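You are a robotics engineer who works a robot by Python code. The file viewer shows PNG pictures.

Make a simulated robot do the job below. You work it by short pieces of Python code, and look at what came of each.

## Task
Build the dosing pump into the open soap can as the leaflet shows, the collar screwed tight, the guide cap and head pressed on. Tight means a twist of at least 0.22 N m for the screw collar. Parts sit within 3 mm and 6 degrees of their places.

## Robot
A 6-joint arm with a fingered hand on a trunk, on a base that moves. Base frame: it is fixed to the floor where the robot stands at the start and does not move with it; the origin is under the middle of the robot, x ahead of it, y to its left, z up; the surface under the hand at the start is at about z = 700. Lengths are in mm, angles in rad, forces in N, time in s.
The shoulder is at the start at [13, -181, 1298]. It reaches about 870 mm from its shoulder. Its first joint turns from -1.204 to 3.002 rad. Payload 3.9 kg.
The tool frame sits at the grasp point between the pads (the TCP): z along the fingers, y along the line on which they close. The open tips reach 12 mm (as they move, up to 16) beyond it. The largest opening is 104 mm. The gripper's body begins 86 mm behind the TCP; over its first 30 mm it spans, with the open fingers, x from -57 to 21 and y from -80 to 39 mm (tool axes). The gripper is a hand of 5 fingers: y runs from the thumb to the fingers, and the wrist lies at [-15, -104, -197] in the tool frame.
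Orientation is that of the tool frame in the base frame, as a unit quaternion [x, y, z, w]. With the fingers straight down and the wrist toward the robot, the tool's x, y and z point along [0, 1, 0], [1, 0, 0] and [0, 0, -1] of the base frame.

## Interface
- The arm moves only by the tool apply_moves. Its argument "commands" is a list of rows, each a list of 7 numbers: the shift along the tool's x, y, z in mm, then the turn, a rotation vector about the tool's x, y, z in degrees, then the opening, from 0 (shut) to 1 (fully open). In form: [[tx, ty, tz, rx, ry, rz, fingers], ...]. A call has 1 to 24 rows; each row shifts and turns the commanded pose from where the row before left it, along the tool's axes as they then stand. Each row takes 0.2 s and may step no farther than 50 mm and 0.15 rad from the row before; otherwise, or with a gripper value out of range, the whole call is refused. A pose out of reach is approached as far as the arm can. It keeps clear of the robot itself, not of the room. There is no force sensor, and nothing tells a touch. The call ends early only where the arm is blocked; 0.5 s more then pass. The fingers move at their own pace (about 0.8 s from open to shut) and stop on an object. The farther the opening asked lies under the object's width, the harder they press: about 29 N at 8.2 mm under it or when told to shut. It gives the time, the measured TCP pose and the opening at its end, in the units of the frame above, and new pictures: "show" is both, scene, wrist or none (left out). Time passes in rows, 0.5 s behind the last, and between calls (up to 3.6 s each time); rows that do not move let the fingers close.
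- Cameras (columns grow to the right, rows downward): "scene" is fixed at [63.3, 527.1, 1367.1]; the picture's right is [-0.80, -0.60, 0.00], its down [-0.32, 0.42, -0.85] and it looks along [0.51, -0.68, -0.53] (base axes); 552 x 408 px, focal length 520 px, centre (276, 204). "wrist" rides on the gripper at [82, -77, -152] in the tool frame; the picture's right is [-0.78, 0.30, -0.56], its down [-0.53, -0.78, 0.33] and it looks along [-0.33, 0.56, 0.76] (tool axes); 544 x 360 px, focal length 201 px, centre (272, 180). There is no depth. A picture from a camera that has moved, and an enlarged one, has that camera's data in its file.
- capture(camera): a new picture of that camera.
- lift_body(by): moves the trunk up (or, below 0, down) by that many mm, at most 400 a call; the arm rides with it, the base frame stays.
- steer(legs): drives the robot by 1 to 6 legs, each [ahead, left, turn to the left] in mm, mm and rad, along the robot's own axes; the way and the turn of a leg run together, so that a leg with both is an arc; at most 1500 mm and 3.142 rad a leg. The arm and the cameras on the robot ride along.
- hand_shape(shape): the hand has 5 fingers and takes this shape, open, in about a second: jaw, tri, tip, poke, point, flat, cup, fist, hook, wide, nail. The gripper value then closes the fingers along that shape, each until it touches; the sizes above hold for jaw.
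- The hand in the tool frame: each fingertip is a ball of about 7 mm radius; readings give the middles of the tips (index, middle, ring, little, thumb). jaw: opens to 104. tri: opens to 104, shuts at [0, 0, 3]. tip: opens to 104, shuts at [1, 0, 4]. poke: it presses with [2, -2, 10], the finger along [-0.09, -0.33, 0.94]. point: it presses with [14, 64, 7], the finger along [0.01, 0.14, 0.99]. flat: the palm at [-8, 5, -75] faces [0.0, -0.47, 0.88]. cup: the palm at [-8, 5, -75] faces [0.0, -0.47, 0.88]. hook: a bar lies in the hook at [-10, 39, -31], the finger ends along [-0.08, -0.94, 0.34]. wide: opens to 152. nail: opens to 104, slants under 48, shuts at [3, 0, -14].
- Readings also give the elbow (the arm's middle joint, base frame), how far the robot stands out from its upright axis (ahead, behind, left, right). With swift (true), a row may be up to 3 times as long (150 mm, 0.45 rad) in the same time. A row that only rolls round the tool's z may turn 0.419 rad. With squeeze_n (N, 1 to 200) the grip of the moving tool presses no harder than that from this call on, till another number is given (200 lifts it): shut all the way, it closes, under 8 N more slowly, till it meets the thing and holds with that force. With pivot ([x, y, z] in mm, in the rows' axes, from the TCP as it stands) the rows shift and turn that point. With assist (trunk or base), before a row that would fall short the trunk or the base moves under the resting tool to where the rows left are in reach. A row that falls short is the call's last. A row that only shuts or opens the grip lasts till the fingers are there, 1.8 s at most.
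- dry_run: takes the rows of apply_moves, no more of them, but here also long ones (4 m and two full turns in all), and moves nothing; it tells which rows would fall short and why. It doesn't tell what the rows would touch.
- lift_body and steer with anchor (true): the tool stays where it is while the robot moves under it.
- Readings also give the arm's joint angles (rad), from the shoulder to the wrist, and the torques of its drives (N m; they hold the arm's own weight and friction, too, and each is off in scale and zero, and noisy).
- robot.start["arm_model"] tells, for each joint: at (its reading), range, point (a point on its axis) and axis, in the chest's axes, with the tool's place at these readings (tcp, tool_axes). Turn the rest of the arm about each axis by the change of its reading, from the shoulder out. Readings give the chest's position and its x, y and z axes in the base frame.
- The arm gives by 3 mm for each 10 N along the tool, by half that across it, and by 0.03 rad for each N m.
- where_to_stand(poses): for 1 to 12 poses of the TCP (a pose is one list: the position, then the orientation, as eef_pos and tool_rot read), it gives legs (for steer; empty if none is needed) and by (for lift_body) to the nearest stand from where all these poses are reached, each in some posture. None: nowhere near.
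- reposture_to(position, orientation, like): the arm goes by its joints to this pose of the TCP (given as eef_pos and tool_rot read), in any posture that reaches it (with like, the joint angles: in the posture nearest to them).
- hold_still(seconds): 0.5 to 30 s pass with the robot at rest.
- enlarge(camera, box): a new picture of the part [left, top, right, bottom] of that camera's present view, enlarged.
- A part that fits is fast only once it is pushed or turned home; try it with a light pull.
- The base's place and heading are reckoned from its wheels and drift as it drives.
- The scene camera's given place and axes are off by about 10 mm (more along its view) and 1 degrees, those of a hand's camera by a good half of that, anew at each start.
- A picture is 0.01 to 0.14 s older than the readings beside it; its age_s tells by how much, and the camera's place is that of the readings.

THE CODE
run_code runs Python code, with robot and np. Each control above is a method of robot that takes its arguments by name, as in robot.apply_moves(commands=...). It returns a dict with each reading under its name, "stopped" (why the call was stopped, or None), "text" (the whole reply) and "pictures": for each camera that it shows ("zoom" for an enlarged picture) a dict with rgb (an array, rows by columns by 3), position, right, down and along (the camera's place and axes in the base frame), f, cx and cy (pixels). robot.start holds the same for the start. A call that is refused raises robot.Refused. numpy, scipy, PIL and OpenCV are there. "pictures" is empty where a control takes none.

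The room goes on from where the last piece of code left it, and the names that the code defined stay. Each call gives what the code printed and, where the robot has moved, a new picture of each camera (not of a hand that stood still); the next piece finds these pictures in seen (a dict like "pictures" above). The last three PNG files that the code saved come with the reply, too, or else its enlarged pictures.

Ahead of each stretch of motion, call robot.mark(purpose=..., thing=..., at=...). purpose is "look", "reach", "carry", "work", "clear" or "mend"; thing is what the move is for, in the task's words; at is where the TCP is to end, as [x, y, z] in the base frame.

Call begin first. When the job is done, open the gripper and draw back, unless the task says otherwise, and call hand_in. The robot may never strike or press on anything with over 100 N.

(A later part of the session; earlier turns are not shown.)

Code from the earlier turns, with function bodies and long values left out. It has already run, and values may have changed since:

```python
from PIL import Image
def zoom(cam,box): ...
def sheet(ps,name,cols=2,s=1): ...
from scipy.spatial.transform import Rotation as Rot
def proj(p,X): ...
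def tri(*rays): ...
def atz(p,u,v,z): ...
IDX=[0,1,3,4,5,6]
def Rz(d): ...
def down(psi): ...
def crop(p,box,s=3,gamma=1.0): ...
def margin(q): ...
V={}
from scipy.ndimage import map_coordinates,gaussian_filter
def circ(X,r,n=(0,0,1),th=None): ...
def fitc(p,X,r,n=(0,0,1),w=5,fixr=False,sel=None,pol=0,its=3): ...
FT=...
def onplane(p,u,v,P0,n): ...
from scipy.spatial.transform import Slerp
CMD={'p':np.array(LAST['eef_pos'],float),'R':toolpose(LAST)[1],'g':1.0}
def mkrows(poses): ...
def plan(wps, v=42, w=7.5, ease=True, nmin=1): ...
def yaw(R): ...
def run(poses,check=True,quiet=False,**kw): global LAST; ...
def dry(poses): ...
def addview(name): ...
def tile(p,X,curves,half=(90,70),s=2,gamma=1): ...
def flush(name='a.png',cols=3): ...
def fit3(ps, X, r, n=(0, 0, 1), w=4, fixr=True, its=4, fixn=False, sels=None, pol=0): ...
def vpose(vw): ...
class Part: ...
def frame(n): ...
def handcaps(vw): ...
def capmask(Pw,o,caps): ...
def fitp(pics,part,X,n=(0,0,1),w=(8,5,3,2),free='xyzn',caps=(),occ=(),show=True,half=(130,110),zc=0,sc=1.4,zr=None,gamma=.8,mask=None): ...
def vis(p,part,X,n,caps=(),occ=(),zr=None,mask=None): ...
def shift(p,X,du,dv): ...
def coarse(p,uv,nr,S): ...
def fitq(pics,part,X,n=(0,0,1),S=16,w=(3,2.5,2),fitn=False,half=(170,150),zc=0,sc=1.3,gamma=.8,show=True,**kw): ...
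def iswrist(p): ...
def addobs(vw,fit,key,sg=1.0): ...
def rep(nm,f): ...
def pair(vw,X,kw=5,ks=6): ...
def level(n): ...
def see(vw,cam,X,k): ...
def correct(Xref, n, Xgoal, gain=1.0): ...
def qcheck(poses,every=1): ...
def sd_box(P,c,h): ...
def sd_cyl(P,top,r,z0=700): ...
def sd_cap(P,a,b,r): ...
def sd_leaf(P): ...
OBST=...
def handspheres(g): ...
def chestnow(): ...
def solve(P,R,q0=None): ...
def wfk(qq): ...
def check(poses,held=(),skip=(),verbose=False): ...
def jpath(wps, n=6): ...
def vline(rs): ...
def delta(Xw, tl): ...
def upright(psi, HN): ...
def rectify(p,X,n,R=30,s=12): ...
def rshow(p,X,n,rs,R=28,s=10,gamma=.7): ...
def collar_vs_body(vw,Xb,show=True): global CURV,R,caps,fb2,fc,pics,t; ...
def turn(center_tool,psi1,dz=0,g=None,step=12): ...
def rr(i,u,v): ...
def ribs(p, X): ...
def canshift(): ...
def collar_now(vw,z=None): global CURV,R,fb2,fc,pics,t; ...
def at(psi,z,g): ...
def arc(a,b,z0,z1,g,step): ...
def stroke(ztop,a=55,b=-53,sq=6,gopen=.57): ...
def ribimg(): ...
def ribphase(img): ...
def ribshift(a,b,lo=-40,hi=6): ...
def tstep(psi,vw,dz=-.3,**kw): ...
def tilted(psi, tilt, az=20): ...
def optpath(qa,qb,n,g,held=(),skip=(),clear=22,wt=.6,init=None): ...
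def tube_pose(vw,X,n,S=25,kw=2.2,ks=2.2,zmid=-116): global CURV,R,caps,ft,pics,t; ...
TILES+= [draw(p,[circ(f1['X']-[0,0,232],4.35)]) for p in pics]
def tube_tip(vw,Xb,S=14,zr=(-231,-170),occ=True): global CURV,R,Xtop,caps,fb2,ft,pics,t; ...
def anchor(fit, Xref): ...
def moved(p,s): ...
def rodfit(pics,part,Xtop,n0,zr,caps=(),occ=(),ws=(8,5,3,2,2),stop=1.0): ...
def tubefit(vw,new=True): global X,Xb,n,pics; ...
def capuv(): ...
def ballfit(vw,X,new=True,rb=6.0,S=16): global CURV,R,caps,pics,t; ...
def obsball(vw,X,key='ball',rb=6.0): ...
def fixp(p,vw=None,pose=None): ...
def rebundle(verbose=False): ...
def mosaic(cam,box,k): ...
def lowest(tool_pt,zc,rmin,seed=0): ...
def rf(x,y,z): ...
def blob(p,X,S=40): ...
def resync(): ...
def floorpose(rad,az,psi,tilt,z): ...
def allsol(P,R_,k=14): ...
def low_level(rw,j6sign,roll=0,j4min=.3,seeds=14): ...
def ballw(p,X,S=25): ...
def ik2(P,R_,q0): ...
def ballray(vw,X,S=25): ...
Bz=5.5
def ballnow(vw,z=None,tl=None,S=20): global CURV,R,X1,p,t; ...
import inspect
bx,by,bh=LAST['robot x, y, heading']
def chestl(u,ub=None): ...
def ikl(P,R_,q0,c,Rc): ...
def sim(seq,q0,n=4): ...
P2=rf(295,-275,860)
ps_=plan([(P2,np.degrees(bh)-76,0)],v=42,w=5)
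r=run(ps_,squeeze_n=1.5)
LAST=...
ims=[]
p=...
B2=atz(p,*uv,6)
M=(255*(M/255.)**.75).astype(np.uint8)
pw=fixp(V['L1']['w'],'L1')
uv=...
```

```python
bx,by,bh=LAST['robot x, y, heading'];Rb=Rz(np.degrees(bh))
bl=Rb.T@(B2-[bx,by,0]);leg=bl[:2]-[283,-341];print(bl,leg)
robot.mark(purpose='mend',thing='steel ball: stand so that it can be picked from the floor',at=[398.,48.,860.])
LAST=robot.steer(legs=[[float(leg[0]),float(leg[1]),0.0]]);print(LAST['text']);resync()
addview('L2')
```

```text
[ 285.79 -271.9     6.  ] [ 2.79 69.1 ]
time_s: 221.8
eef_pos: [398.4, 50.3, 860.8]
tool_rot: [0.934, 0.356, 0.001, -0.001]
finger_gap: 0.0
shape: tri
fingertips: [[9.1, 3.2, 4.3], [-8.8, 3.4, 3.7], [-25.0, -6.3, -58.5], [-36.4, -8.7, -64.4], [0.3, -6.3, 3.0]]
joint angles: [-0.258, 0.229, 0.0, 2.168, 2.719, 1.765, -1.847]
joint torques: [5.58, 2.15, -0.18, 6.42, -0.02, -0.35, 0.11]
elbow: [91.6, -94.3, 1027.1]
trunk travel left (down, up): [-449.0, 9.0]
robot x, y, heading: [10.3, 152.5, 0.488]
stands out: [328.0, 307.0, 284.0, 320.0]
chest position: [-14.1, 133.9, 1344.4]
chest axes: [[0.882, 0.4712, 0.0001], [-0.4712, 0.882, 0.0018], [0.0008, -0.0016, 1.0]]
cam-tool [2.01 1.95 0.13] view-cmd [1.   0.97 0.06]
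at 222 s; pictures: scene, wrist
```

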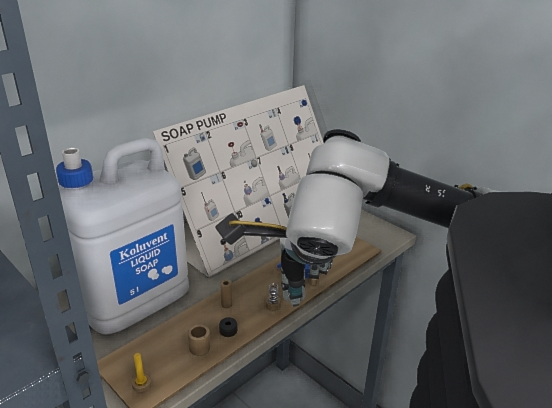

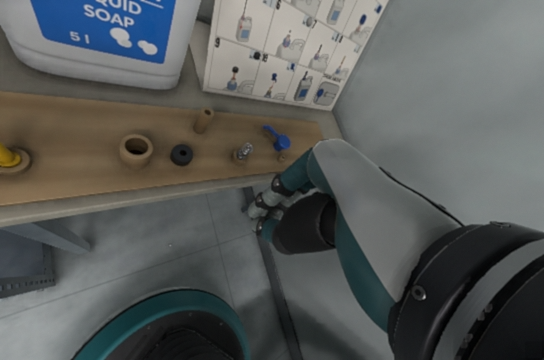

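```python
print({k:np.round(v,1) for k,v in FT.items()})
p=see('L2','w',B2,6);g_=p['rgb'].astype(float).mean(2);hp=gaussian_filter(g_,1.2)-gaussian_filter(g_,6)
sub=hp[130:230,220:320];j=np.unravel_index(sub.argmax(),sub.shape);uv=(j[1]+220,j[0]+130);B3=atz(p,*uv,6);print('ball',B3);tile(p,B3,[],(120,90),1.5)
for nm,X,r_ in [('guidehole',FT['guide'],5.2),('guide',FT['guide'],15),('bodystand',np.array([544,107.5,742]),17),('tubestand',np.array([580,2,757.]),10),('head',FT['head'],16)]:
    p=see('L2','w',X,5);tile(p,X,[circ(X,r_)],(150,120),1.3)
flush('a.png',3)
```

```text
{'piston': array([556.9, 217. , 771.1]), 'body': array([543.4, 107.8, 803.6]), 'guide': array([533.8,  48.9, 723.6]), 'ring': array([504.4,  -1.6, 716.4]), 'head': array([ 522.3, -159.3,  733.8]), 'neck': array([739.9, 155.6, 987.3]), 'collar': array([ 522.3, -285.7,  732.2]), 'stand': array([ 491.3, -147.8,  721.3]), 'tube': array([579.8,   2.6, 937.5]), 'ball': array([574.9, -37.5, 713.2]), 'spring': array([513.8, -49.3, 753.4]), 'corner': array([ 576.9, -351.5,  705. ]), 'cornerL': array([651.1, 239.3, 707. ]), ('tool', 'dT'): array([ 10.6, -53.6, -18.8]), ('tool', 'd1'): array([ 18.4,  44.8, -37.1]), ('tool', 'd2'): array([ 15.8,  53.5, -12.1]), ('tool', 'gasket'): array([ 0.7, -0.1,  2.6])}
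ball [423.08 -11.76   6.  ]
at 222 s; pictures: a.png
```

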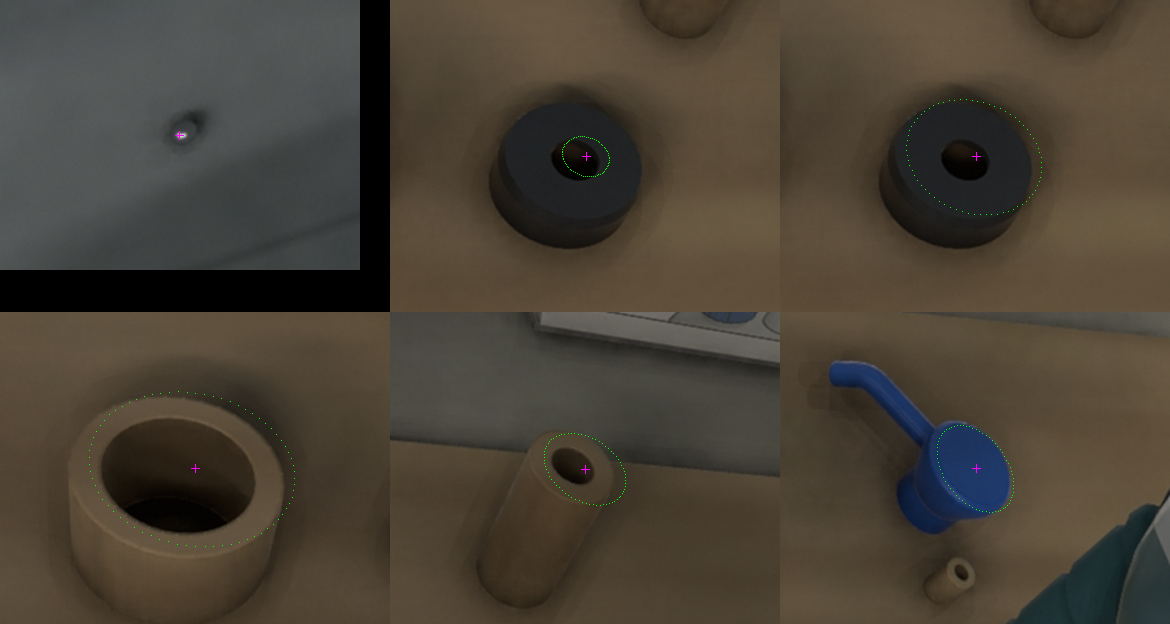

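```python
bx,by,bh=LAST['robot x, y, heading'];Rb=Rz(np.degrees(bh));CMD['R']=down(yaw(CMD['R']))
P1=rf(290,-295,625);ps_=plan([(rf(290,-285,740),None,.06),(P1,np.degrees(bh)-76,.06)],v=45,w=6)
check(ps_)
robot.mark(purpose='mend',thing='steel ball: reach down to the floor',at=[423.,-12.,60.])
r=run(ps_,squeeze_n=200);FC=[(0.06,r['finger_gap'],np.array(r['fingertips'])[[0,1,4]])]
if not r['stopped']:
    LAST=robot.lift_body(by=-50)
    if not LAST['stopped']: LAST=robot.lift_body(by=-400)
    print(LAST['text']);resync();CMD['R']=down(yaw(CMD['R']))
```

```text
7 rows; unreachable 0 margin [ 0.15 81.04] max dq 0.19 {'table': (9, 6)}
t 223.7 cmd [404.76  27.9  625.  ] err [ 0.44  1.3  -0.5 ] rot err [ 0.15 -0.07 -0.23] yaw -48.3 gap 5.3 stopped None
 tips [8.7, 9.5, 4.6] [-9.2, 10.2, 4.2] [-0.1, -10.9, 3.1] q [-0.103, 0.131, 0.0, 1.229, 2.559, 1.052, -1.508] tau [6.04, 1.96, -0.23, 5.63, -0.06, 0.16, -0.03] chest [-15.4, 135.1, 1345.0]
time_s: 230.4
eef_pos: [407.3, 30.7, 176.6]
tool_rot: [0.934, 0.357, -0.001, -0.001]
finger_gap: 5.3
shape: tri
fingertips: [[8.7, 9.5, 4.6], [-9.2, 10.2, 4.2], [-24.9, -7.1, -55.4], [-36.9, -8.1, -61.2], [-0.1, -10.9, 3.1]]
joint angles: [-0.017, 0.208, 0.0, 1.768, 2.634, 1.166, -1.494]
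joint torques: [-1.97, 1.88, -0.49, 5.52, -0.1, -0.04, -0.01]
elbow: [123.7, -70.6, 548.7]
trunk travel left (down, up): [0.0, 457.0]
robot x, y, heading: [10.4, 152.2, 0.488]
stands out: [325.0, 306.0, 284.0, 349.0]
chest position: [107.1, 201.6, 859.7]
chest axes: [[0.7555, 0.405, -0.5149], [-0.4712, 0.882, 0.0024], [0.4551, 0.2408, 0.8572]]
at 230 s; pictures: scene, wrist
```

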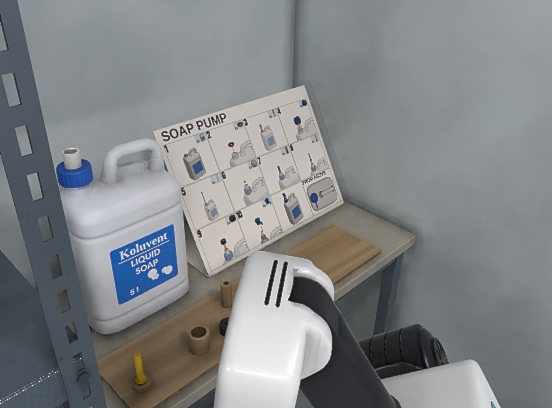

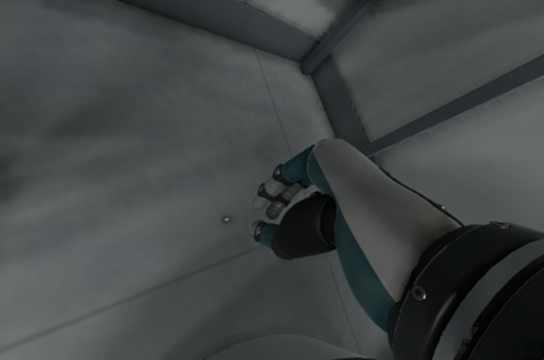

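```python
addview('M1');CURV='M1'
r_,p,X1=ballray('M1',B3,30);Bw=atz(p,*proj(p,X1),6.);print(Bw,Bz)
Rf=down(np.degrees(bh)-60)
ps_=plan([(np.r_[Bw[:2],75],Rf,.02)],v=42,w=6);ps_=[(a,b,.02) for a,b,c in ps_]
check(ps_);r=dry(ps_+[(np.r_[Bw[:2],12],Rf,.02)])
flush('a.png',1)
```

```text
cam-tool [ 1.24 -0.57  1.16] view-cmd [ 0.62 -0.29  0.58]
[424.48 -11.99   6.  ] 5.5
5 rows; unreachable 0 margin [ 0.23 73.65] max dq 0.16 {'leaf': (-76, 4)}
6 rows; dry: every row is in reach
fingertips at the last pose, as now bent (base frame): [[436.0, -12.0, 8.0], [427.0, -27.0, 8.0], [404.0, -32.0, 68.0], [396.0, -41.0, 74.0], [413.0, -8.0, 9.0]]
at 230 s; pictures: scene, wrist, a.png
```

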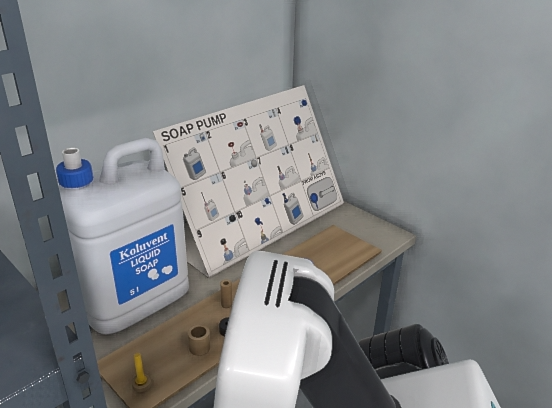

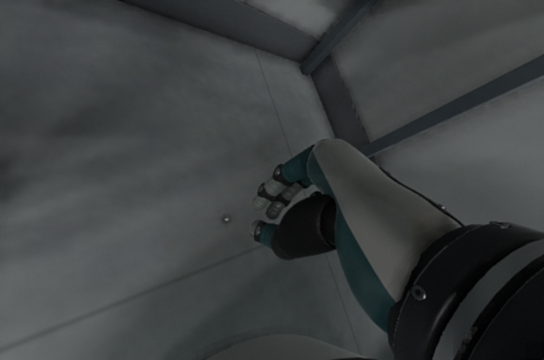

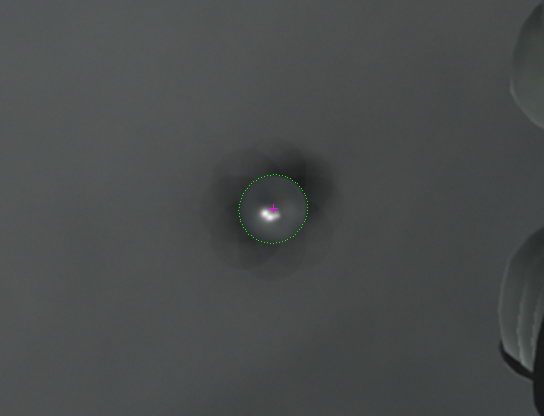

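```python
_sl=sd_leaf;OBST['leaf']=lambda P:np.maximum(_sl(P),690-P[:,2])
robot.mark(purpose='mend',thing='steel ball: reach down to the floor',at=[float(Bw[0]),float(Bw[1]),75.])
r=run(ps_);FC.append((0.02,r['finger_gap'],np.array(r['fingertips'])[[0,1,4]]))
addview('M2');CURV='M2'
r2_,p,X1=ballray('M2',Bw,20);print(atz(p,*proj(p,X1),6.),tri(r_,r2_))
flush('a.png',1)
```

```text
t 231.9 cmd [424.48 -11.99  75.  ] err [ 0.12  0.29 -1.  ] rot err [0.2  0.11 0.19] yaw -31.8 gap 2.4 stopped None
 tips [9.0, 8.7, 4.0] [-8.9, 7.7, 4.3] [-0.9, -9.4, 2.6] q [0.14, 0.257, 0.0, 1.23, 2.529, 0.644, -1.497] tau [-0.14, 3.16, -0.01, 4.12, -0.14, -0.07, 0.06] chest [107.2, 201.4, 859.8]
cam-tool [-1.41 -0.36 -0.1 ] view-cmd [-0.59  0.1  -1.05]
[423.74 -11.2    6.  ] (array([424.8 , -16.34,  -4.37]), [np.float64(0.3309547076036096), np.float64(0.3309547076036139)])
at 232 s; pictures: scene, wrist, a.png
```

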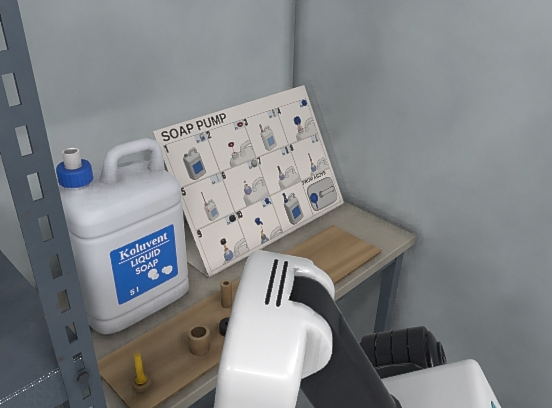

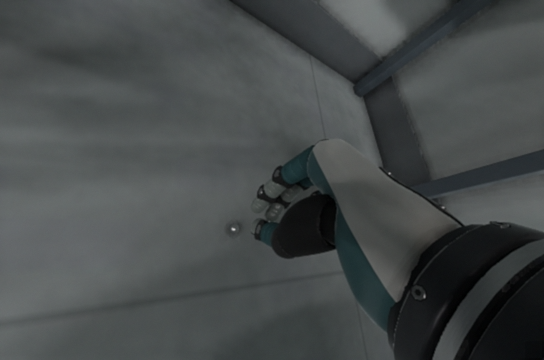

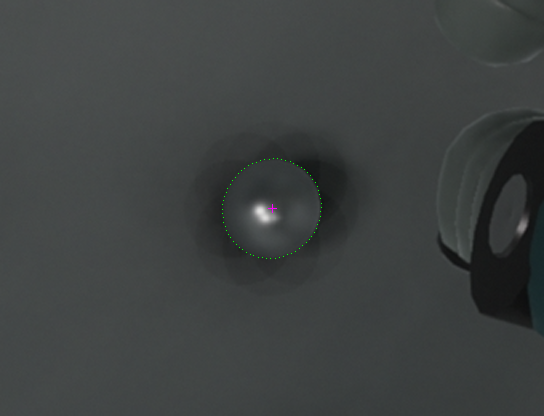

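```python
import linecache
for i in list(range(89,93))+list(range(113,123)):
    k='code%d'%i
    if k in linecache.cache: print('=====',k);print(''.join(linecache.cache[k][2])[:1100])
ims=[]
for vw in ['b3','b4','F2','F3','F4','F9','F10','F14']:
    ims.append(crop(V[vw]['w'],(205,150,335,260),3,.7))
sheet(ims,'a.png',4)
```

```text
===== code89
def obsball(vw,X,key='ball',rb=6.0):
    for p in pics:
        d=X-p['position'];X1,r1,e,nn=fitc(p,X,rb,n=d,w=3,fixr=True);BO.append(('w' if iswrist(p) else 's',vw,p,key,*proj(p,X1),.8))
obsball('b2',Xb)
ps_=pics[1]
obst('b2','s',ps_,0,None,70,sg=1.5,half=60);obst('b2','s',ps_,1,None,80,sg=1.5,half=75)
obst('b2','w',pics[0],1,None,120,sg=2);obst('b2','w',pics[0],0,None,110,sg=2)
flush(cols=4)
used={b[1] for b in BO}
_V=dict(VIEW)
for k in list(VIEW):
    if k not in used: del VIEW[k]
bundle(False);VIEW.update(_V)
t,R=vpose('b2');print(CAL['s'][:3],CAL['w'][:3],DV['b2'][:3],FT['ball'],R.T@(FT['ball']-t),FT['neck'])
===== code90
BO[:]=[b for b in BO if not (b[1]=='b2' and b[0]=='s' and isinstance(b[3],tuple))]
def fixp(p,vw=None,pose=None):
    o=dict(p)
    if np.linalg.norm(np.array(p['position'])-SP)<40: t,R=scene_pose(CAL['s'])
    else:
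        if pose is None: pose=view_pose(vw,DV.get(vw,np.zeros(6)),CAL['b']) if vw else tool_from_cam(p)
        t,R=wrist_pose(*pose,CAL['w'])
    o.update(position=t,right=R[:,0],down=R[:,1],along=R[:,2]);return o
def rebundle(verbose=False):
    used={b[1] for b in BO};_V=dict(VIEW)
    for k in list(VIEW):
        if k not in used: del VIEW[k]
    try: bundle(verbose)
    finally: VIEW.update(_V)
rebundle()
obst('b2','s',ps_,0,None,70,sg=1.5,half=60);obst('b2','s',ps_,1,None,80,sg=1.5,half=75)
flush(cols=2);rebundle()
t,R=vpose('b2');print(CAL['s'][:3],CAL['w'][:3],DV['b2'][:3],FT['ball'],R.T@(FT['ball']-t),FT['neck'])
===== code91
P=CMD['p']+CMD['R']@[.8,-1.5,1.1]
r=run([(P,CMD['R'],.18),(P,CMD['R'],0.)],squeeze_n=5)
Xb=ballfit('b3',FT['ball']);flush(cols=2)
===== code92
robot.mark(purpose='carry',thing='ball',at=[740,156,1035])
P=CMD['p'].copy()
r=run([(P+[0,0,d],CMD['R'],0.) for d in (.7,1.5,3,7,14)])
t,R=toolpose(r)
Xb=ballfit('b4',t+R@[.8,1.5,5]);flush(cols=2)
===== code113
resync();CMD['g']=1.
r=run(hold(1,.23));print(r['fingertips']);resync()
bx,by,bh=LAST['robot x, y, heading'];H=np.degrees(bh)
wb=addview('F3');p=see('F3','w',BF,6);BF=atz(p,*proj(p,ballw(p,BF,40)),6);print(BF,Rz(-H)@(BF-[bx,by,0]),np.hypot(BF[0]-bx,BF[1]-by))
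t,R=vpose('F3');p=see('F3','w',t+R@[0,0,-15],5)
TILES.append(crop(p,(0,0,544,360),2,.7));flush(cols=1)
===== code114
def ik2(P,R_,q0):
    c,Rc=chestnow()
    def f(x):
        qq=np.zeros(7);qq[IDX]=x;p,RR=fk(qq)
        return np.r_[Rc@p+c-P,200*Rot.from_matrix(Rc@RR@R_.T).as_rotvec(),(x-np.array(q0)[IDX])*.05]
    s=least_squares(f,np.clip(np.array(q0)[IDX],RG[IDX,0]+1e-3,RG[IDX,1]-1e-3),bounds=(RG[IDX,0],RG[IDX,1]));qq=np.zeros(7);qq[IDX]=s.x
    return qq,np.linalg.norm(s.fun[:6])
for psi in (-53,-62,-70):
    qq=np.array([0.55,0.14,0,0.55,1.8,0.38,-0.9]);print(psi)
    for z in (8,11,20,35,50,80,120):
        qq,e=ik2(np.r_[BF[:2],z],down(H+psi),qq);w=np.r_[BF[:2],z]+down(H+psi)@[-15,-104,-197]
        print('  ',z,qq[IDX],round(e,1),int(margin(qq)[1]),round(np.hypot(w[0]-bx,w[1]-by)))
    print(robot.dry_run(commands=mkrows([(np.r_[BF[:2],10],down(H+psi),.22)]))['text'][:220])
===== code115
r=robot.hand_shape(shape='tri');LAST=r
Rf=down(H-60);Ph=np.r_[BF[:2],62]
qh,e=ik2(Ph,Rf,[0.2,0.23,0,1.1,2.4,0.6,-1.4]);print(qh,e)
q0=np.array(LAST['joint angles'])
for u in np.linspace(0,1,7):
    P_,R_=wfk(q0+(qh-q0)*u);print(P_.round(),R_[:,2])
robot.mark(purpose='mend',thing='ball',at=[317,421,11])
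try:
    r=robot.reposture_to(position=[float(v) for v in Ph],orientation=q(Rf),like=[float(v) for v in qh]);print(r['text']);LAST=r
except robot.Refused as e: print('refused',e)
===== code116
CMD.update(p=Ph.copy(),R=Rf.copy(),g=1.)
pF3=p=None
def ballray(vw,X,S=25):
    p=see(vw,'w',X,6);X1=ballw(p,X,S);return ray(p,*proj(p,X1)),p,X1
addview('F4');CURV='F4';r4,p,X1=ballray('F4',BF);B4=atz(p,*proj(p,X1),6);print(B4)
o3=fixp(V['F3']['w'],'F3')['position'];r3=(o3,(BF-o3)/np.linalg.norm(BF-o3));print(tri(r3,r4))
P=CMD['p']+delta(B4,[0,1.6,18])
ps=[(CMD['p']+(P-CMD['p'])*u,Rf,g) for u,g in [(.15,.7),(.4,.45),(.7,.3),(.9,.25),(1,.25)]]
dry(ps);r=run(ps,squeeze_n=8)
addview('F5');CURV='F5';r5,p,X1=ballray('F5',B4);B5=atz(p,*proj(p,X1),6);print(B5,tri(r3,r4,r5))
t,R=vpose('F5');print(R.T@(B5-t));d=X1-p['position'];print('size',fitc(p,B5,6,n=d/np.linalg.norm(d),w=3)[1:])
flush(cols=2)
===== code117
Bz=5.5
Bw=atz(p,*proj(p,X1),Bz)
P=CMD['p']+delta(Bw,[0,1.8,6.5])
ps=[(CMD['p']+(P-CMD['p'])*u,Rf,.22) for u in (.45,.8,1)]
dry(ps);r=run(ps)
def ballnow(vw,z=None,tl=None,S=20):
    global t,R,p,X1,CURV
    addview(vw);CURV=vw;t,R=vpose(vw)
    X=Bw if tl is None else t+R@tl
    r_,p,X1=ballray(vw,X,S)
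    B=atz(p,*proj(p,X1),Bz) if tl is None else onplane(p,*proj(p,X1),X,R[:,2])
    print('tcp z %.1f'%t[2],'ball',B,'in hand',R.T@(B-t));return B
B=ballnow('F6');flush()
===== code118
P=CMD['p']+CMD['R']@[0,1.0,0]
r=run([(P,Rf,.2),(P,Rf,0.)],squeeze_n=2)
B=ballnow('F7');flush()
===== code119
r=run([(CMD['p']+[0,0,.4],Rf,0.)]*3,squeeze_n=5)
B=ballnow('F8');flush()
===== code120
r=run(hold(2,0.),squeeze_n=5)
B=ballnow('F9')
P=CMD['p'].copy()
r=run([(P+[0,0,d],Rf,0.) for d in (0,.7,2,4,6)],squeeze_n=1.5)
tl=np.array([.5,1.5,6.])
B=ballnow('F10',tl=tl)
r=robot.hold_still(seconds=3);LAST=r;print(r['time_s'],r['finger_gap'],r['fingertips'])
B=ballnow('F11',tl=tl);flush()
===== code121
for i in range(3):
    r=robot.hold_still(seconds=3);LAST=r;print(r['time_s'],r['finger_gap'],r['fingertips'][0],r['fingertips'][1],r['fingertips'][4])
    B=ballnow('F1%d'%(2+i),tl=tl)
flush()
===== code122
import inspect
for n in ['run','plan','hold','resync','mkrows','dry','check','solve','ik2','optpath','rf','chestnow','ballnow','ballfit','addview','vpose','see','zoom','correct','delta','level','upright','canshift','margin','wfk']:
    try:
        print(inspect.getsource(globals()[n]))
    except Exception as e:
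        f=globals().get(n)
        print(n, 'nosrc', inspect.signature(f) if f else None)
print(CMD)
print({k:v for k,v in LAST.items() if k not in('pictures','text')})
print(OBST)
at 232 s; pictures: a.png
```

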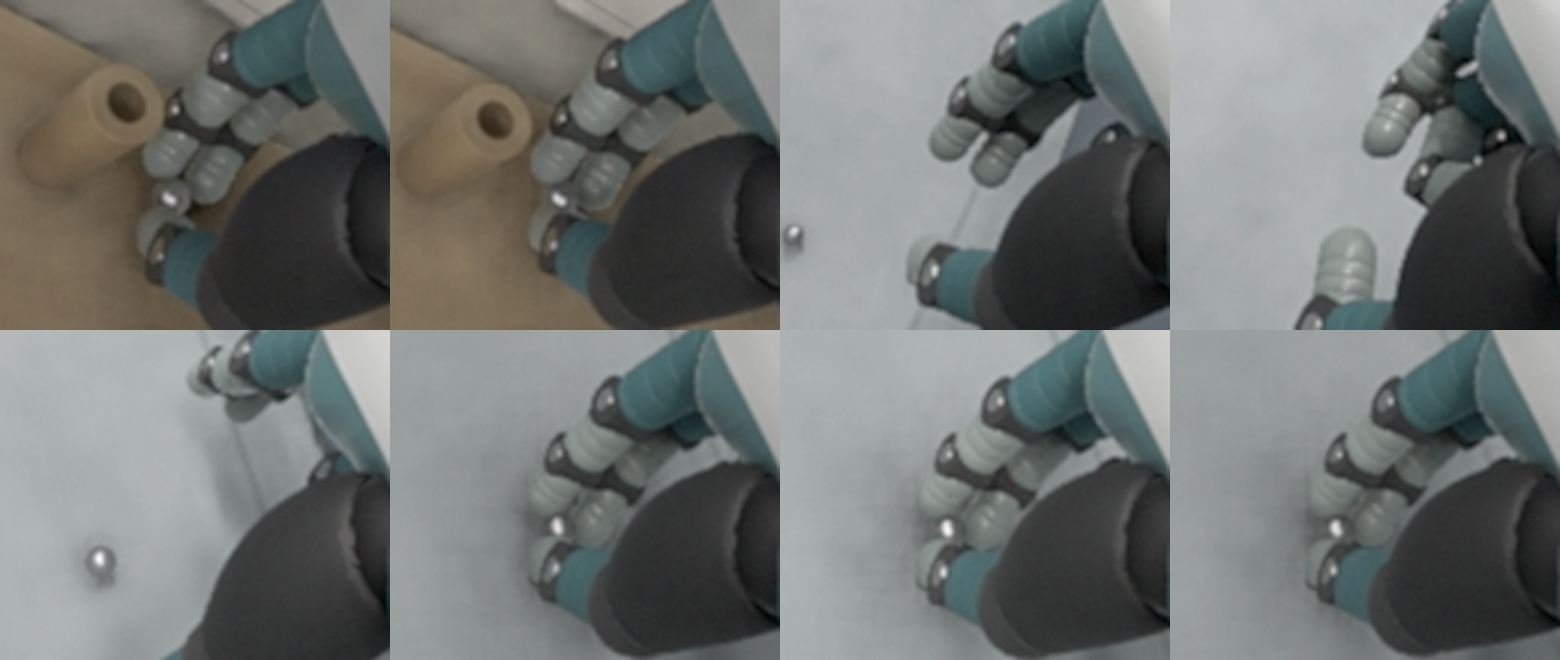

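```python
def hl(img,c=(261,215),w=4):
    g=img.astype(float).mean(2);sub=g[c[1]-w:c[1]+w+1,c[0]-w:c[0]+w+1];j=np.unravel_index(sub.argmax(),sub.shape);c=(c[0]-w+j[1],c[1]-w+j[0])
    sub=g[c[1]-3:c[1]+4,c[0]-3:c[0]+4];wt=np.maximum(0,sub-(.45*sub.max()+.55*np.median(sub)));yy,xx=np.mgrid[-3:4,-3:4]
    return np.array([c[0]+(wt*xx).sum()/wt.sum(),c[1]+(wt*yy).sum()/wt.sum()])
for vw in ['b3','b4','F6','F7','F8','F9','F10','F11','F12','F13','F14']:
    t,R=vpose(vw);print(vw,hl(V[vw]['w']['rgb']).round(2),t[2].round(1))
p=fixp(V['F14']['w'],'F14');t,R=vpose('F14')
for d in np.eye(3): print(d,proj(p,t+R@(np.array([.5,1,6])+d))-proj(p,t+R@[.5,1,6]))
qq=np.array(LAST['joint angles'])
for z in (40,12,0,-8):
    qq,e=ik2(np.r_[Bw[:2],z],Rf,qq);print(z,qq[IDX],round(e,1),margin(qq))
print(robot.dry_run(commands=mkrows([(np.r_[Bw[:2],z],Rf,.22) for z in (40,12,0,-8)]))['text'])
```

```text
b3 [261.05 215.99] 718.8
b4 [260.83 216.12] 732.5
F6 [261.44 214.39] 12.1
F7 [262.06 214.64] 11.2
F8 [260.36 215.62] 11.5
F9 [260.35 215.16] 11.6
F10 [260.26 215.81] 16.0
F11 [259.81 215.68] 16.0
F12 [259.81 215.68] 16.0
F13 [259.81 215.66] 16.0
F14 [259.81 215.67] 16.0
[1. 0. 0.] [-0.83 -0.49]
[0. 1. 0.] [ 0.33 -0.92]
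[0. 0. 1.] [-0.54  0.2 ]
40 [ 0.27  0.21  0.97  2.35  0.54 -1.35] 0.0 (np.float64(0.5105380973080598), np.float64(54.233596904986825))
12 [ 0.43  0.17  0.65  2.06  0.45 -1.07] 0.0 (np.float64(0.5710238693671306), np.float64(26.10774492862968))
0 [ 0.58  0.14  0.37  1.74  0.42 -0.76] 3.8 (np.float64(0.3318929635363028), np.float64(0.0008299516847244435))
-8 [ 0.58  0.14  0.36  1.75  0.41 -0.77] 11.3 (np.float64(0.32953422965927565), np.float64(0.00012405570789132634))
would fall short: row 3, 4 (row 3: the arm is stretched; short by 3.0 mm and 0.0 rad; no clear posture reaches the last pose from here; with assist the robot looks for a place from which the rows are in reach)
fingertips at the last pose, as now bent (base frame): [[434.0, -11.0, -12.0], [425.0, -26.0, -12.0], [404.0, -32.0, 47.0], [397.0, -41.0, 53.0], [415.0, -9.0, -11.0]]
at 232 s; pictures: scene, wrist
```

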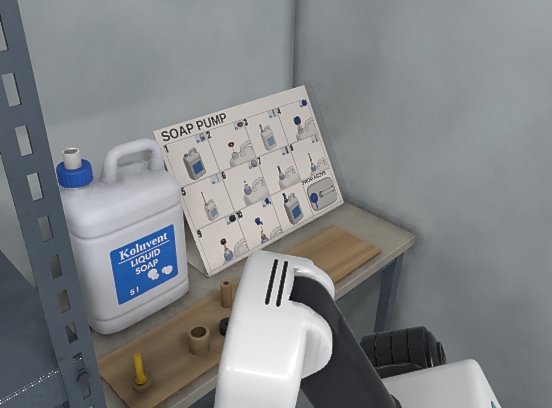

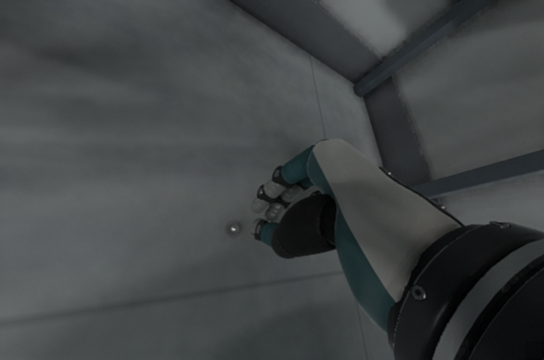

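```python
CURV='M2';p=see('M2','w',Bw,6);Bw=atz(p,*proj(p,ballw(p,Bw,10)),Bz);TILES.clear()
P=CMD['p']+delta(Bw,[0,1.0,14.5])
robot.mark(purpose='mend',thing='steel ball: grip it on the floor',at=[float(P[0]),float(P[1]),12.])
ps=[(CMD['p']+(P-CMD['p'])*u,Rf,g) for u,g in [(.2,.12),(.5,.2),(.8,.22),(1,.22)]]
r=run(ps)
B=ballnow('M3');flush()
```

```text
t 233.9 cmd [423.55 -11.05  21.06] err [-0.95 -2.85 -0.96] rot err [0.2  0.11 0.19] yaw -31.8 gap 23.2 stopped None
 tips [8.7, 18.3, 3.7] [-8.7, 18.7, 3.4] [-0.2, -19.9, 2.8] q [0.349, 0.188, 0.0, 0.806, 2.206, 0.483, -1.213] tau [1.06, 3.2, -0.1, 3.02, -0.12, 0.23, 0.11] chest [107.3, 201.6, 859.7]
cam-tool [-0.19  0.08 -0.7 ] view-cmd [-1.05 -2.8  -1.3 ]
tcp z 19.8 ball [424.82 -12.03   5.5 ] in hand [ 2.74  1.05 14.26]
at 234 s; pictures: scene, wrist, a.png
```

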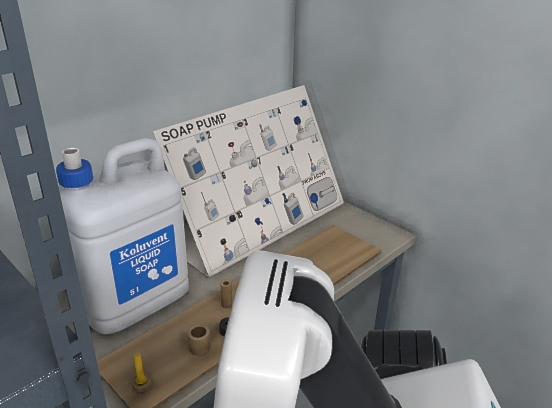

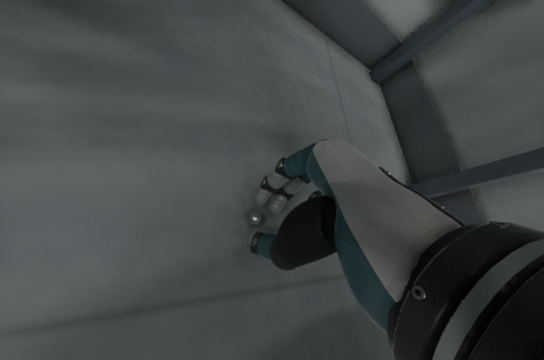

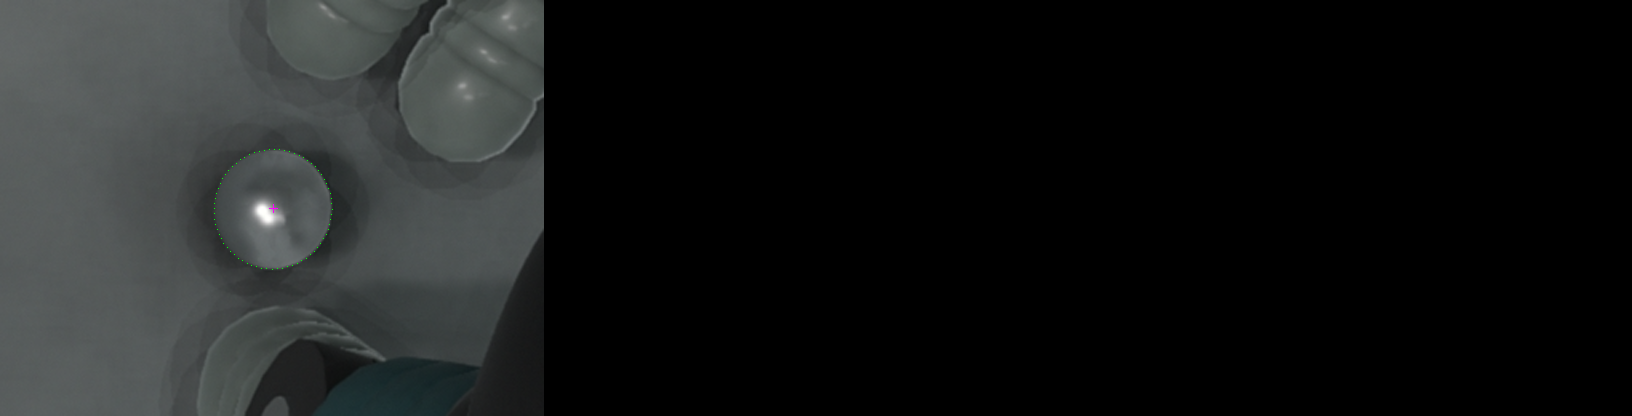

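```python
P=CMD['p']+delta(B,[0.2,0.8,6.8])
ps=[(CMD['p']+(P-CMD['p'])*u,Rf,g) for u,g in [(.45,.2),(.8,.17),(1,.15)]]
r=run(ps)
Bw=B;B=ballnow('M4');print(hl(V['M4']['w']['rgb']));flush(cols=1)
```

```text
t 234.9 cmd [425.1   -9.    13.61] err [-2.7  -2.4  -1.01] rot err [0.2  0.11 0.19] yaw -31.8 gap 15.9 stopped None
 tips [7.4, 14.8, 3.8] [-8.7, 14.9, 4.0] [0.7, -16.2, 2.2] q [0.4, 0.175, 0.0, 0.717, 2.121, 0.463, -1.136] tau [1.89, 2.9, -0.09, 3.04, -0.12, 0.51, -0.03] chest [107.4, 201.6, 859.7]
cam-tool [ 1.85  0.63 -0.72] view-cmd [-1.77 -2.08 -1.37]
tcp z 12.2 ball [426.17 -11.42   5.5 ] in hand [1.19 2.62 6.73]
[260.3  216.04]
at 235 s; pictures: scene, wrist, a.png
```

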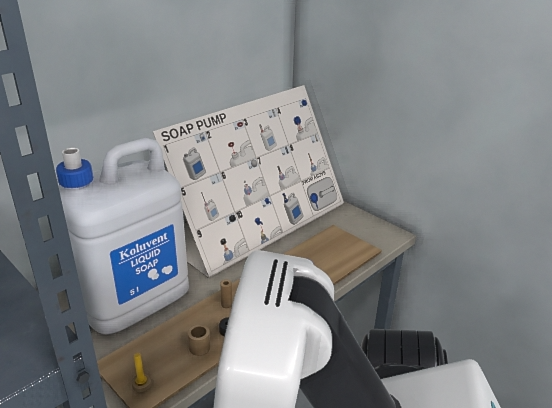

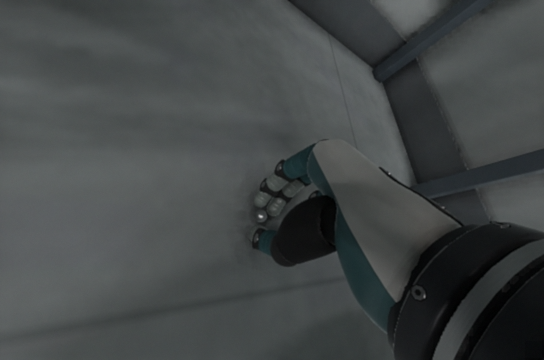

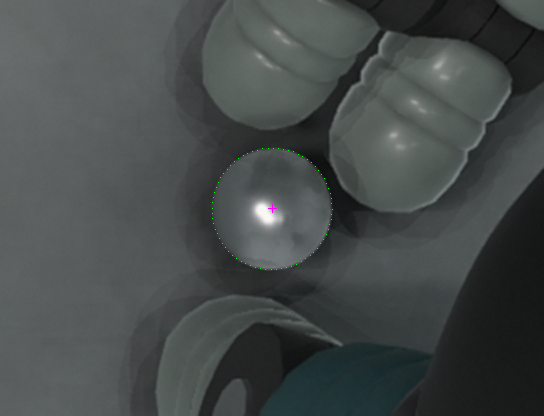

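```python
P=CMD['p']+CMD['R']@[.7,1.5,.2]
r=run([(P,Rf,.11),(P,Rf,.07),(P,Rf,.02),(P,Rf,.02)],squeeze_n=4)
Bw=B;B=ballnow('M5');print(hl(V['M5']['w']['rgb']));flush(cols=1)
```

```text
t 236.7 cmd [426.74  -9.2   13.41] err [-1.54 -3.3   0.79] rot err [0.2  0.11 0.19] yaw -31.8 gap 10.4 stopped None
 tips [8.0, 11.0, 3.1] [-9.2, 9.1, 2.3] [-0.4, -7.3, 1.6] q [0.401, 0.176, 0.0, 0.714, 2.121, 0.463, -1.136] tau [1.38, 2.99, 0.04, 2.78, -0.11, 0.38, 0.01] chest [107.4, 201.6, 859.7]
cam-tool [-0.75 -0.07 -1.54] view-cmd [-1.91 -3.33  0.03]
tcp z 13.4 ball [428.32 -13.68   5.5 ] in hand [0.85 3.6  7.92]
[260.23 215.57]
at 237 s; pictures: scene, wrist, a.png
```

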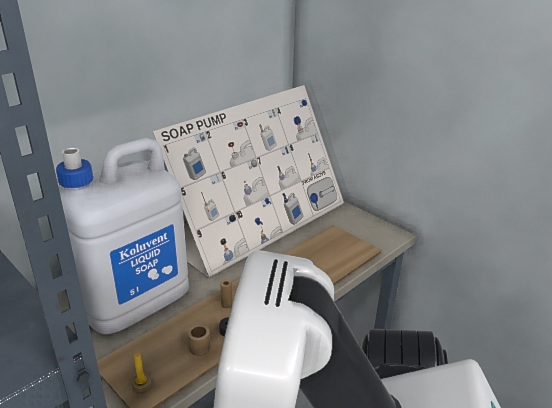

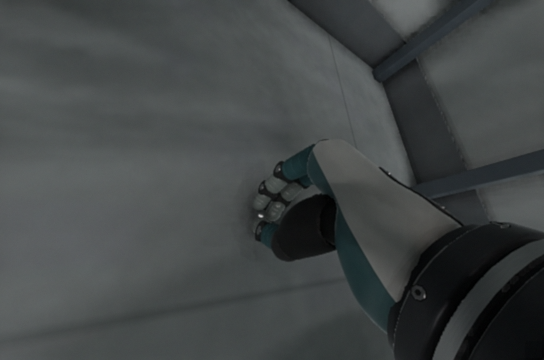

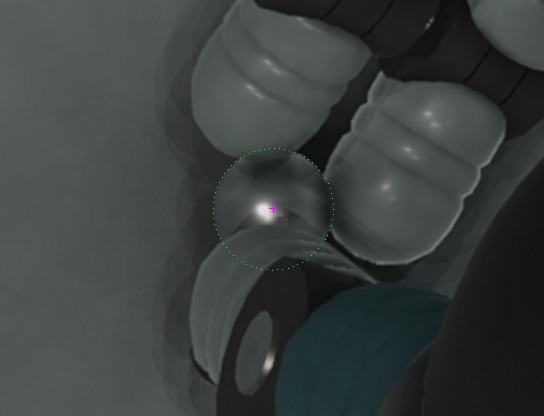

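```python
def inhand(vw,show=True,rt=6.6):
    t,R=vpose(vw);X0=t+R@[0.5,2,6.5];p=see(vw,'w',X0,6);tp=np.array(LAST['fingertips'])[[0,1,4]]
    def sect(a,b): return lambda d:((np.degrees(np.arctan2(d[:,1],d[:,0]))-a)%360)<(b-a)%360
    def cf(X,r,sel,S):
        d=X-p['position'];d/=np.linalg.norm(d);th=np.linspace(0,2*np.pi,90,endpoint=False)
        uv=proj(p,circ(X,r,d,th));nr=uv-proj(p,X);v=sel(nr);nr/=np.linalg.norm(nr,axis=1)[:,None]
        X=shift(p,X,*coarse(p,uv[v],nr[v],S));X,_,e,n=fitc(p,X,r,n=d,w=2.5,fixr=True,sel=sel);return X,circ(X,r,d,th)[v]
    Xs=[];cs=[]
    for X,r,sel,S in [(t+R@tp[0],rt,sect(40,200),9),(t+R@tp[1],rt,sect(40,200),9),(t+R@tp[2],rt,sect(160,290),9),(X0,6.,sect(165,20),14)]:
        X,c=cf(X,r,sel,S);Xs.append(X);cs.append(c)
    T=np.array([R.T@(onplane(p,*proj(p,Xs[i]),t+R@tp[i],R[:,2])-t) for i in range(3)])
    bz=lambda z:R.T@(onplane(p,*proj(p,Xs[3]),t+R@[0,0,z],R[:,2])-t)
    zs=np.arange(-6,14,.1);sd=[np.linalg.norm(T-bz(z),axis=1).std() for z in zs];z=zs[np.argmin(sd)];b=bz(z)
    uvs=np.array([proj(p,X) for X in Xs]);rel=(uvs[3]-uvs[:3].mean(0))/6
    print('tips',T.round(1).tolist(),'ball',b.round(1),'dist',np.linalg.norm(T-b,axis=1).round(1),'depth past tips %.1f'%(z-T[:,2].mean()),'rel px',rel.round(2),'ball@z6',bz(6).round(2))
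    if show: tile(p,X0,cs,(150,140),1.8,.7)
    return b
inhand('M5');flush(cols=1)
```

```text
tips [[9.0, 11.1, 3.1], [-8.3, 8.2, 2.3], [1.6, -7.8, 1.6]] ball [1.5 2.9 6.5] dist [11.6 11.8 11.8] depth past tips 4.2 rel px [-3.01  1.23] ball@z6 [1.68 2.68 6.  ]
at 237 s; pictures: a.png
```

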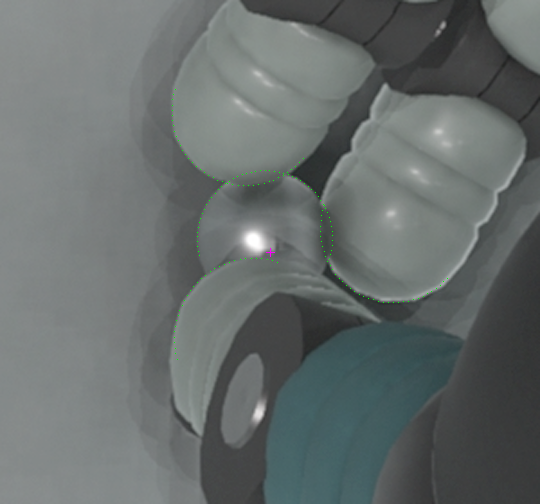

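```python
P=CMD['p'].copy()
r=run([(P+[0,0,-d],Rf,.02) for d in (0,1,2,3)],squeeze_n=1.5)
addview('M6');inhand('M6');flush(cols=1)
```

```text
t 237.8 cmd [426.74  -9.2   10.41] err [-1.74 -3.3   1.39] rot err [0.   0.   0.19] yaw -31.8 gap 10.6 stopped None
 tips [9.3, 11.6, 3.5] [-8.6, 9.9, 3.5] [0.1, -10.4, 1.8] q [0.415, 0.173, 0.0, 0.688, 2.089, 0.459, -1.107] tau [2.41, 1.65, -0.12, 2.05, -0.02, -0.04, -0.01] chest [107.1, 201.7, 859.8]
cam-tool [ 0.15  1.43 -0.66] view-cmd [-1.67 -2.58  1.06]
tips [[9.2, 11.1, 3.5], [-9.0, 9.8, 3.5], [2.0, -9.6, 1.8]] ball [1.1 2.5 6. ] dist [12.1 12.8 12.8] depth past tips 3.1 rel px [-2.26  1.45] ball@z6 [1.09 2.47 6.  ]
at 238 s; pictures: scene, wrist, a.png
```

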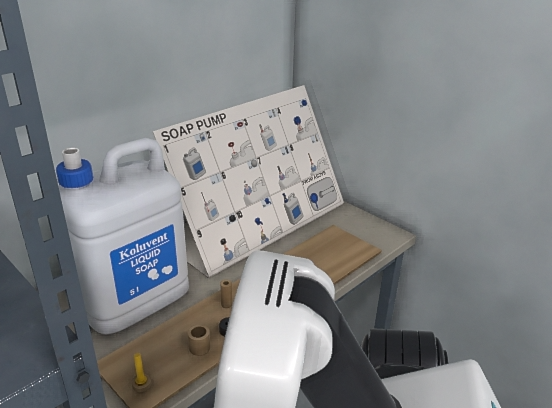

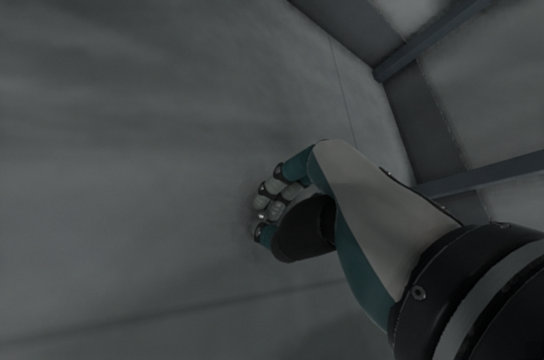

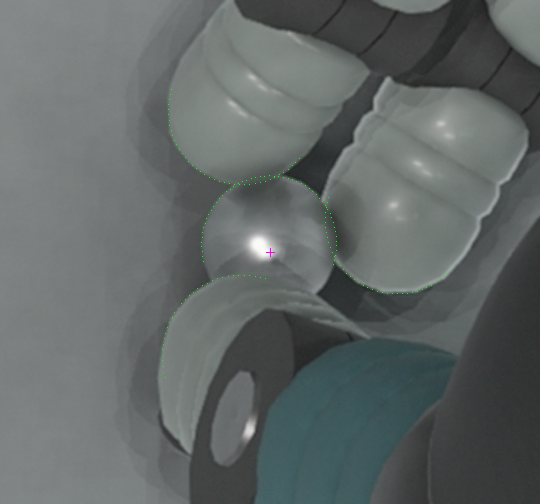

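```python
P=CMD['p'].copy()
robot.mark(purpose='mend',thing='steel ball: lift it slowly from the floor',at=[float(P[0]),float(P[1]),22.])
r=run([(P+[0,0,d],Rf,.02) for d in (0,.6,1.2,2,3,4.2,5.6,7.2,9,11)],squeeze_n=2.5)
addview('M7');inhand('M7');flush(cols=1)
```

```text
t 240.3 cmd [426.74  -9.2   21.41] err [-1.14 -2.6   0.59] rot err [0.2  0.11 0.19] yaw -31.8 gap 8.7 stopped None
 tips [9.3, 11.6, 3.5] [-8.6, 9.9, 3.5] [0.1, -10.4, 1.8] q [0.353, 0.19, 0.0, 0.813, 2.222, 0.489, -1.232] tau [1.05, 3.04, -0.09, 3.29, -0.08, 0.38, -0.05] chest [107.4, 201.6, 859.7]
cam-tool [-0.28  1.16 -1.69] view-cmd [-1.28 -2.02 -0.25]
tips [[9.1, 11.4, 3.5], [-8.9, 9.5, 3.5], [2.0, -9.3, 1.8]] ball [1.3 2.6 5.8] dist [11.9 12.6 12.6] depth past tips 2.9 rel px [-2.32  1.25] ball@z6 [1.25 2.7  6.  ]
at 240 s; pictures: scene, wrist, a.png
```

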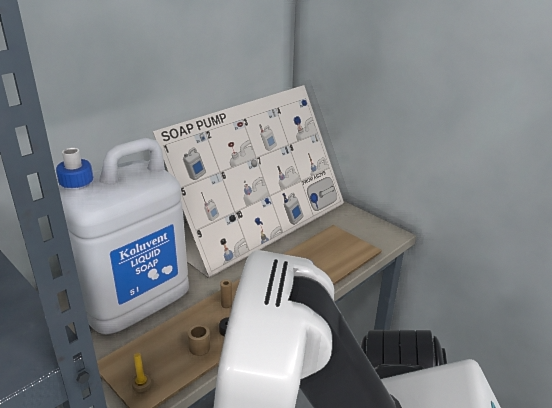

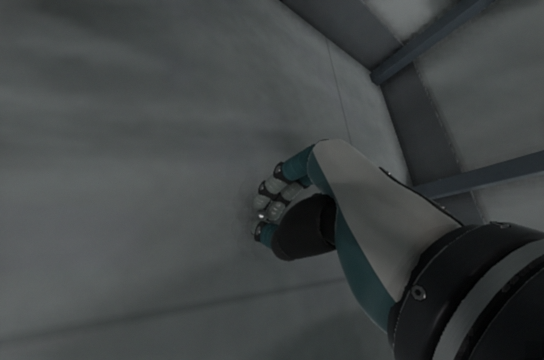

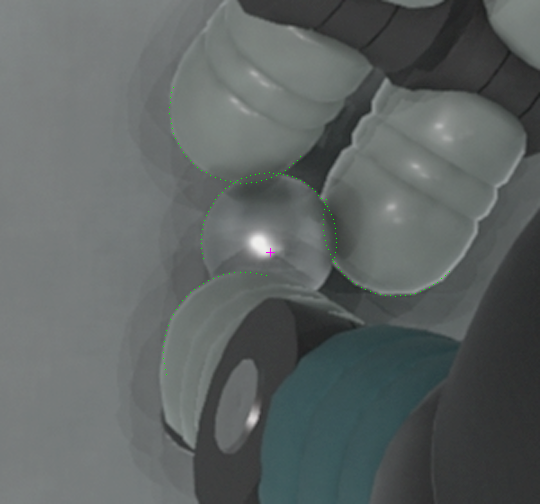

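```python
def slow(wps,dq=.03,vmax=14,nr=3):
    fine=plan(wps,v=4,w=.8,ease=False);qq=np.array(LAST['joint angles']);qq,_=ik2(CMD['p'],CMD['R'],qq);s=[0];Pp=CMD['p'];allp=[(CMD['p'],CMD['R'],CMD['g'])]+fine
    for P,R,g in fine:
        q1,e=solve(P,R,qq);s.append(s[-1]+max(np.abs(q1-qq).max()/dq,np.linalg.norm(P-Pp)/vmax,1e-4));qq=q1;Pp=P
    s=np.array(s);n=int(np.ceil(s[-1]))+nr-1;wt=np.ones(n);rp=np.arange(1,nr)/nr;wt[:nr-1]=rp;wt[-(nr-1):]=rp[::-1]
    u=np.minimum(np.cumsum(wt)/wt.sum()*s[-1],s[-1]);fr=Slerp(s,Rot.from_matrix([a[1] for a in allp]));Ps=np.array([a[0] for a in allp])
    return [(np.array([np.interp(x,s,Ps[:,i]) for i in range(3)]),fr(x).as_matrix(),float(np.interp(x,s,[a[2] for a in allp]))) for x in u]
bx,by,bh=LAST['robot x, y, heading'];Hd=np.degrees(bh)
for xy in [(290,-295),(270,-290),(260,-290)]:
  for yy in (-70,-78):
    S=handspheres(.1);mn=(1e9,)
    for z in range(420,800,10):
        C=rf(*xy,z)+S[:,:3]@down(Hd+yy).T;d=OBST['table'](C)-S[:,3]
        if d.min()<mn[0]: mn=(round(d.min()),z,S[d.argmin()])
    print(xy,yy,mn)
P1=rf(268,-290,175);ps_=slow([(CMD['p']+[-1,3,35],Hd-63,None),(P1,Hd-78,None)],dq=.03)
check(ps_);dry(ps_)
cl0=Rz(-Hd)@(chestnow()[0]-[bx,by,0]);Rl0=Rz(-Hd)@chestnow()[1];Rb=Rz(Hd)
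qe=sim([(268,-290,175,-78,0),(268,-290,575,-78,400),(268,-290,625,-78,450),(280,-290,780,-76,450)],solve(P1,Hd-78,[0,.18,0,1.7,2.6,1.15,-1.47])[0],n=2)
```

```text
(290, -295) -70 (8, 640, array([  9.,  35., -60.,  10.]))
(290, -295) -78 (10, 640, array([  9.,  35., -60.,  10.]))
(270, -290) -70 (27, 640, array([  9.,  35., -60.,  10.]))
(270, -290) -78 (29, 650, array([  9.,  35., -60.,  10.]))
(260, -290) -70 (35, 650, array([  9.,  35., -60.,  10.]))
(260, -290) -78 (37, 650, array([  9.,  35., -60.,  10.]))
36 rows; unreachable 0 margin [ 0.25 39.5 ] max dq 0.03 {}
36 rows; dry: every row is in reach
fingertips at the last pose, as now bent (base frame): [[396.0, 16.0, 171.0], [381.0, 6.0, 172.0], [358.0, 8.0, 235.0], [349.0, 2.0, 241.0], [375.0, 27.0, 173.0]]
[ 268. -290.  375.  -78.  200.] [-0.12  0.16  1.56  2.59  1.13 -1.48] 0.0 [  0.27 110.56] elbow w [103. -63. 756.]
[ 268. -290.  575.  -78.  400.] [-0.15  0.13  1.28  2.55  1.06 -1.47] 0.0 [  0.31 103.36] elbow w [105. -50. 969.]

[ 268. -290.  600.  -78.  425.] [-0.15  0.13  1.26  2.55  1.06 -1.47] 0.0 [  0.31 102.36] elbow w [107. -48. 996.]
[ 268. -290.  625.  -78.  450.] [-0.14  0.12  1.25  2.54  1.05 -1.46] 0.0 [  0.32 101.31] elbow w [ 108.  -47. 1024.]

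[ 274. -290.  702.  -77.  450.] [-0.26  0.17  1.63  2.65  1.27 -1.61] 0.0 [  0.21 115.69] elbow w [  82.  -79. 1031.]
[ 280. -290.  780.  -76.  450.] [-0.31  0.24  1.92  2.73  1.49 -1.71] 0.0 [  0.13 101.31] elbow w [  79. -105. 1038.]
at 240 s; pictures: scene, wrist
```

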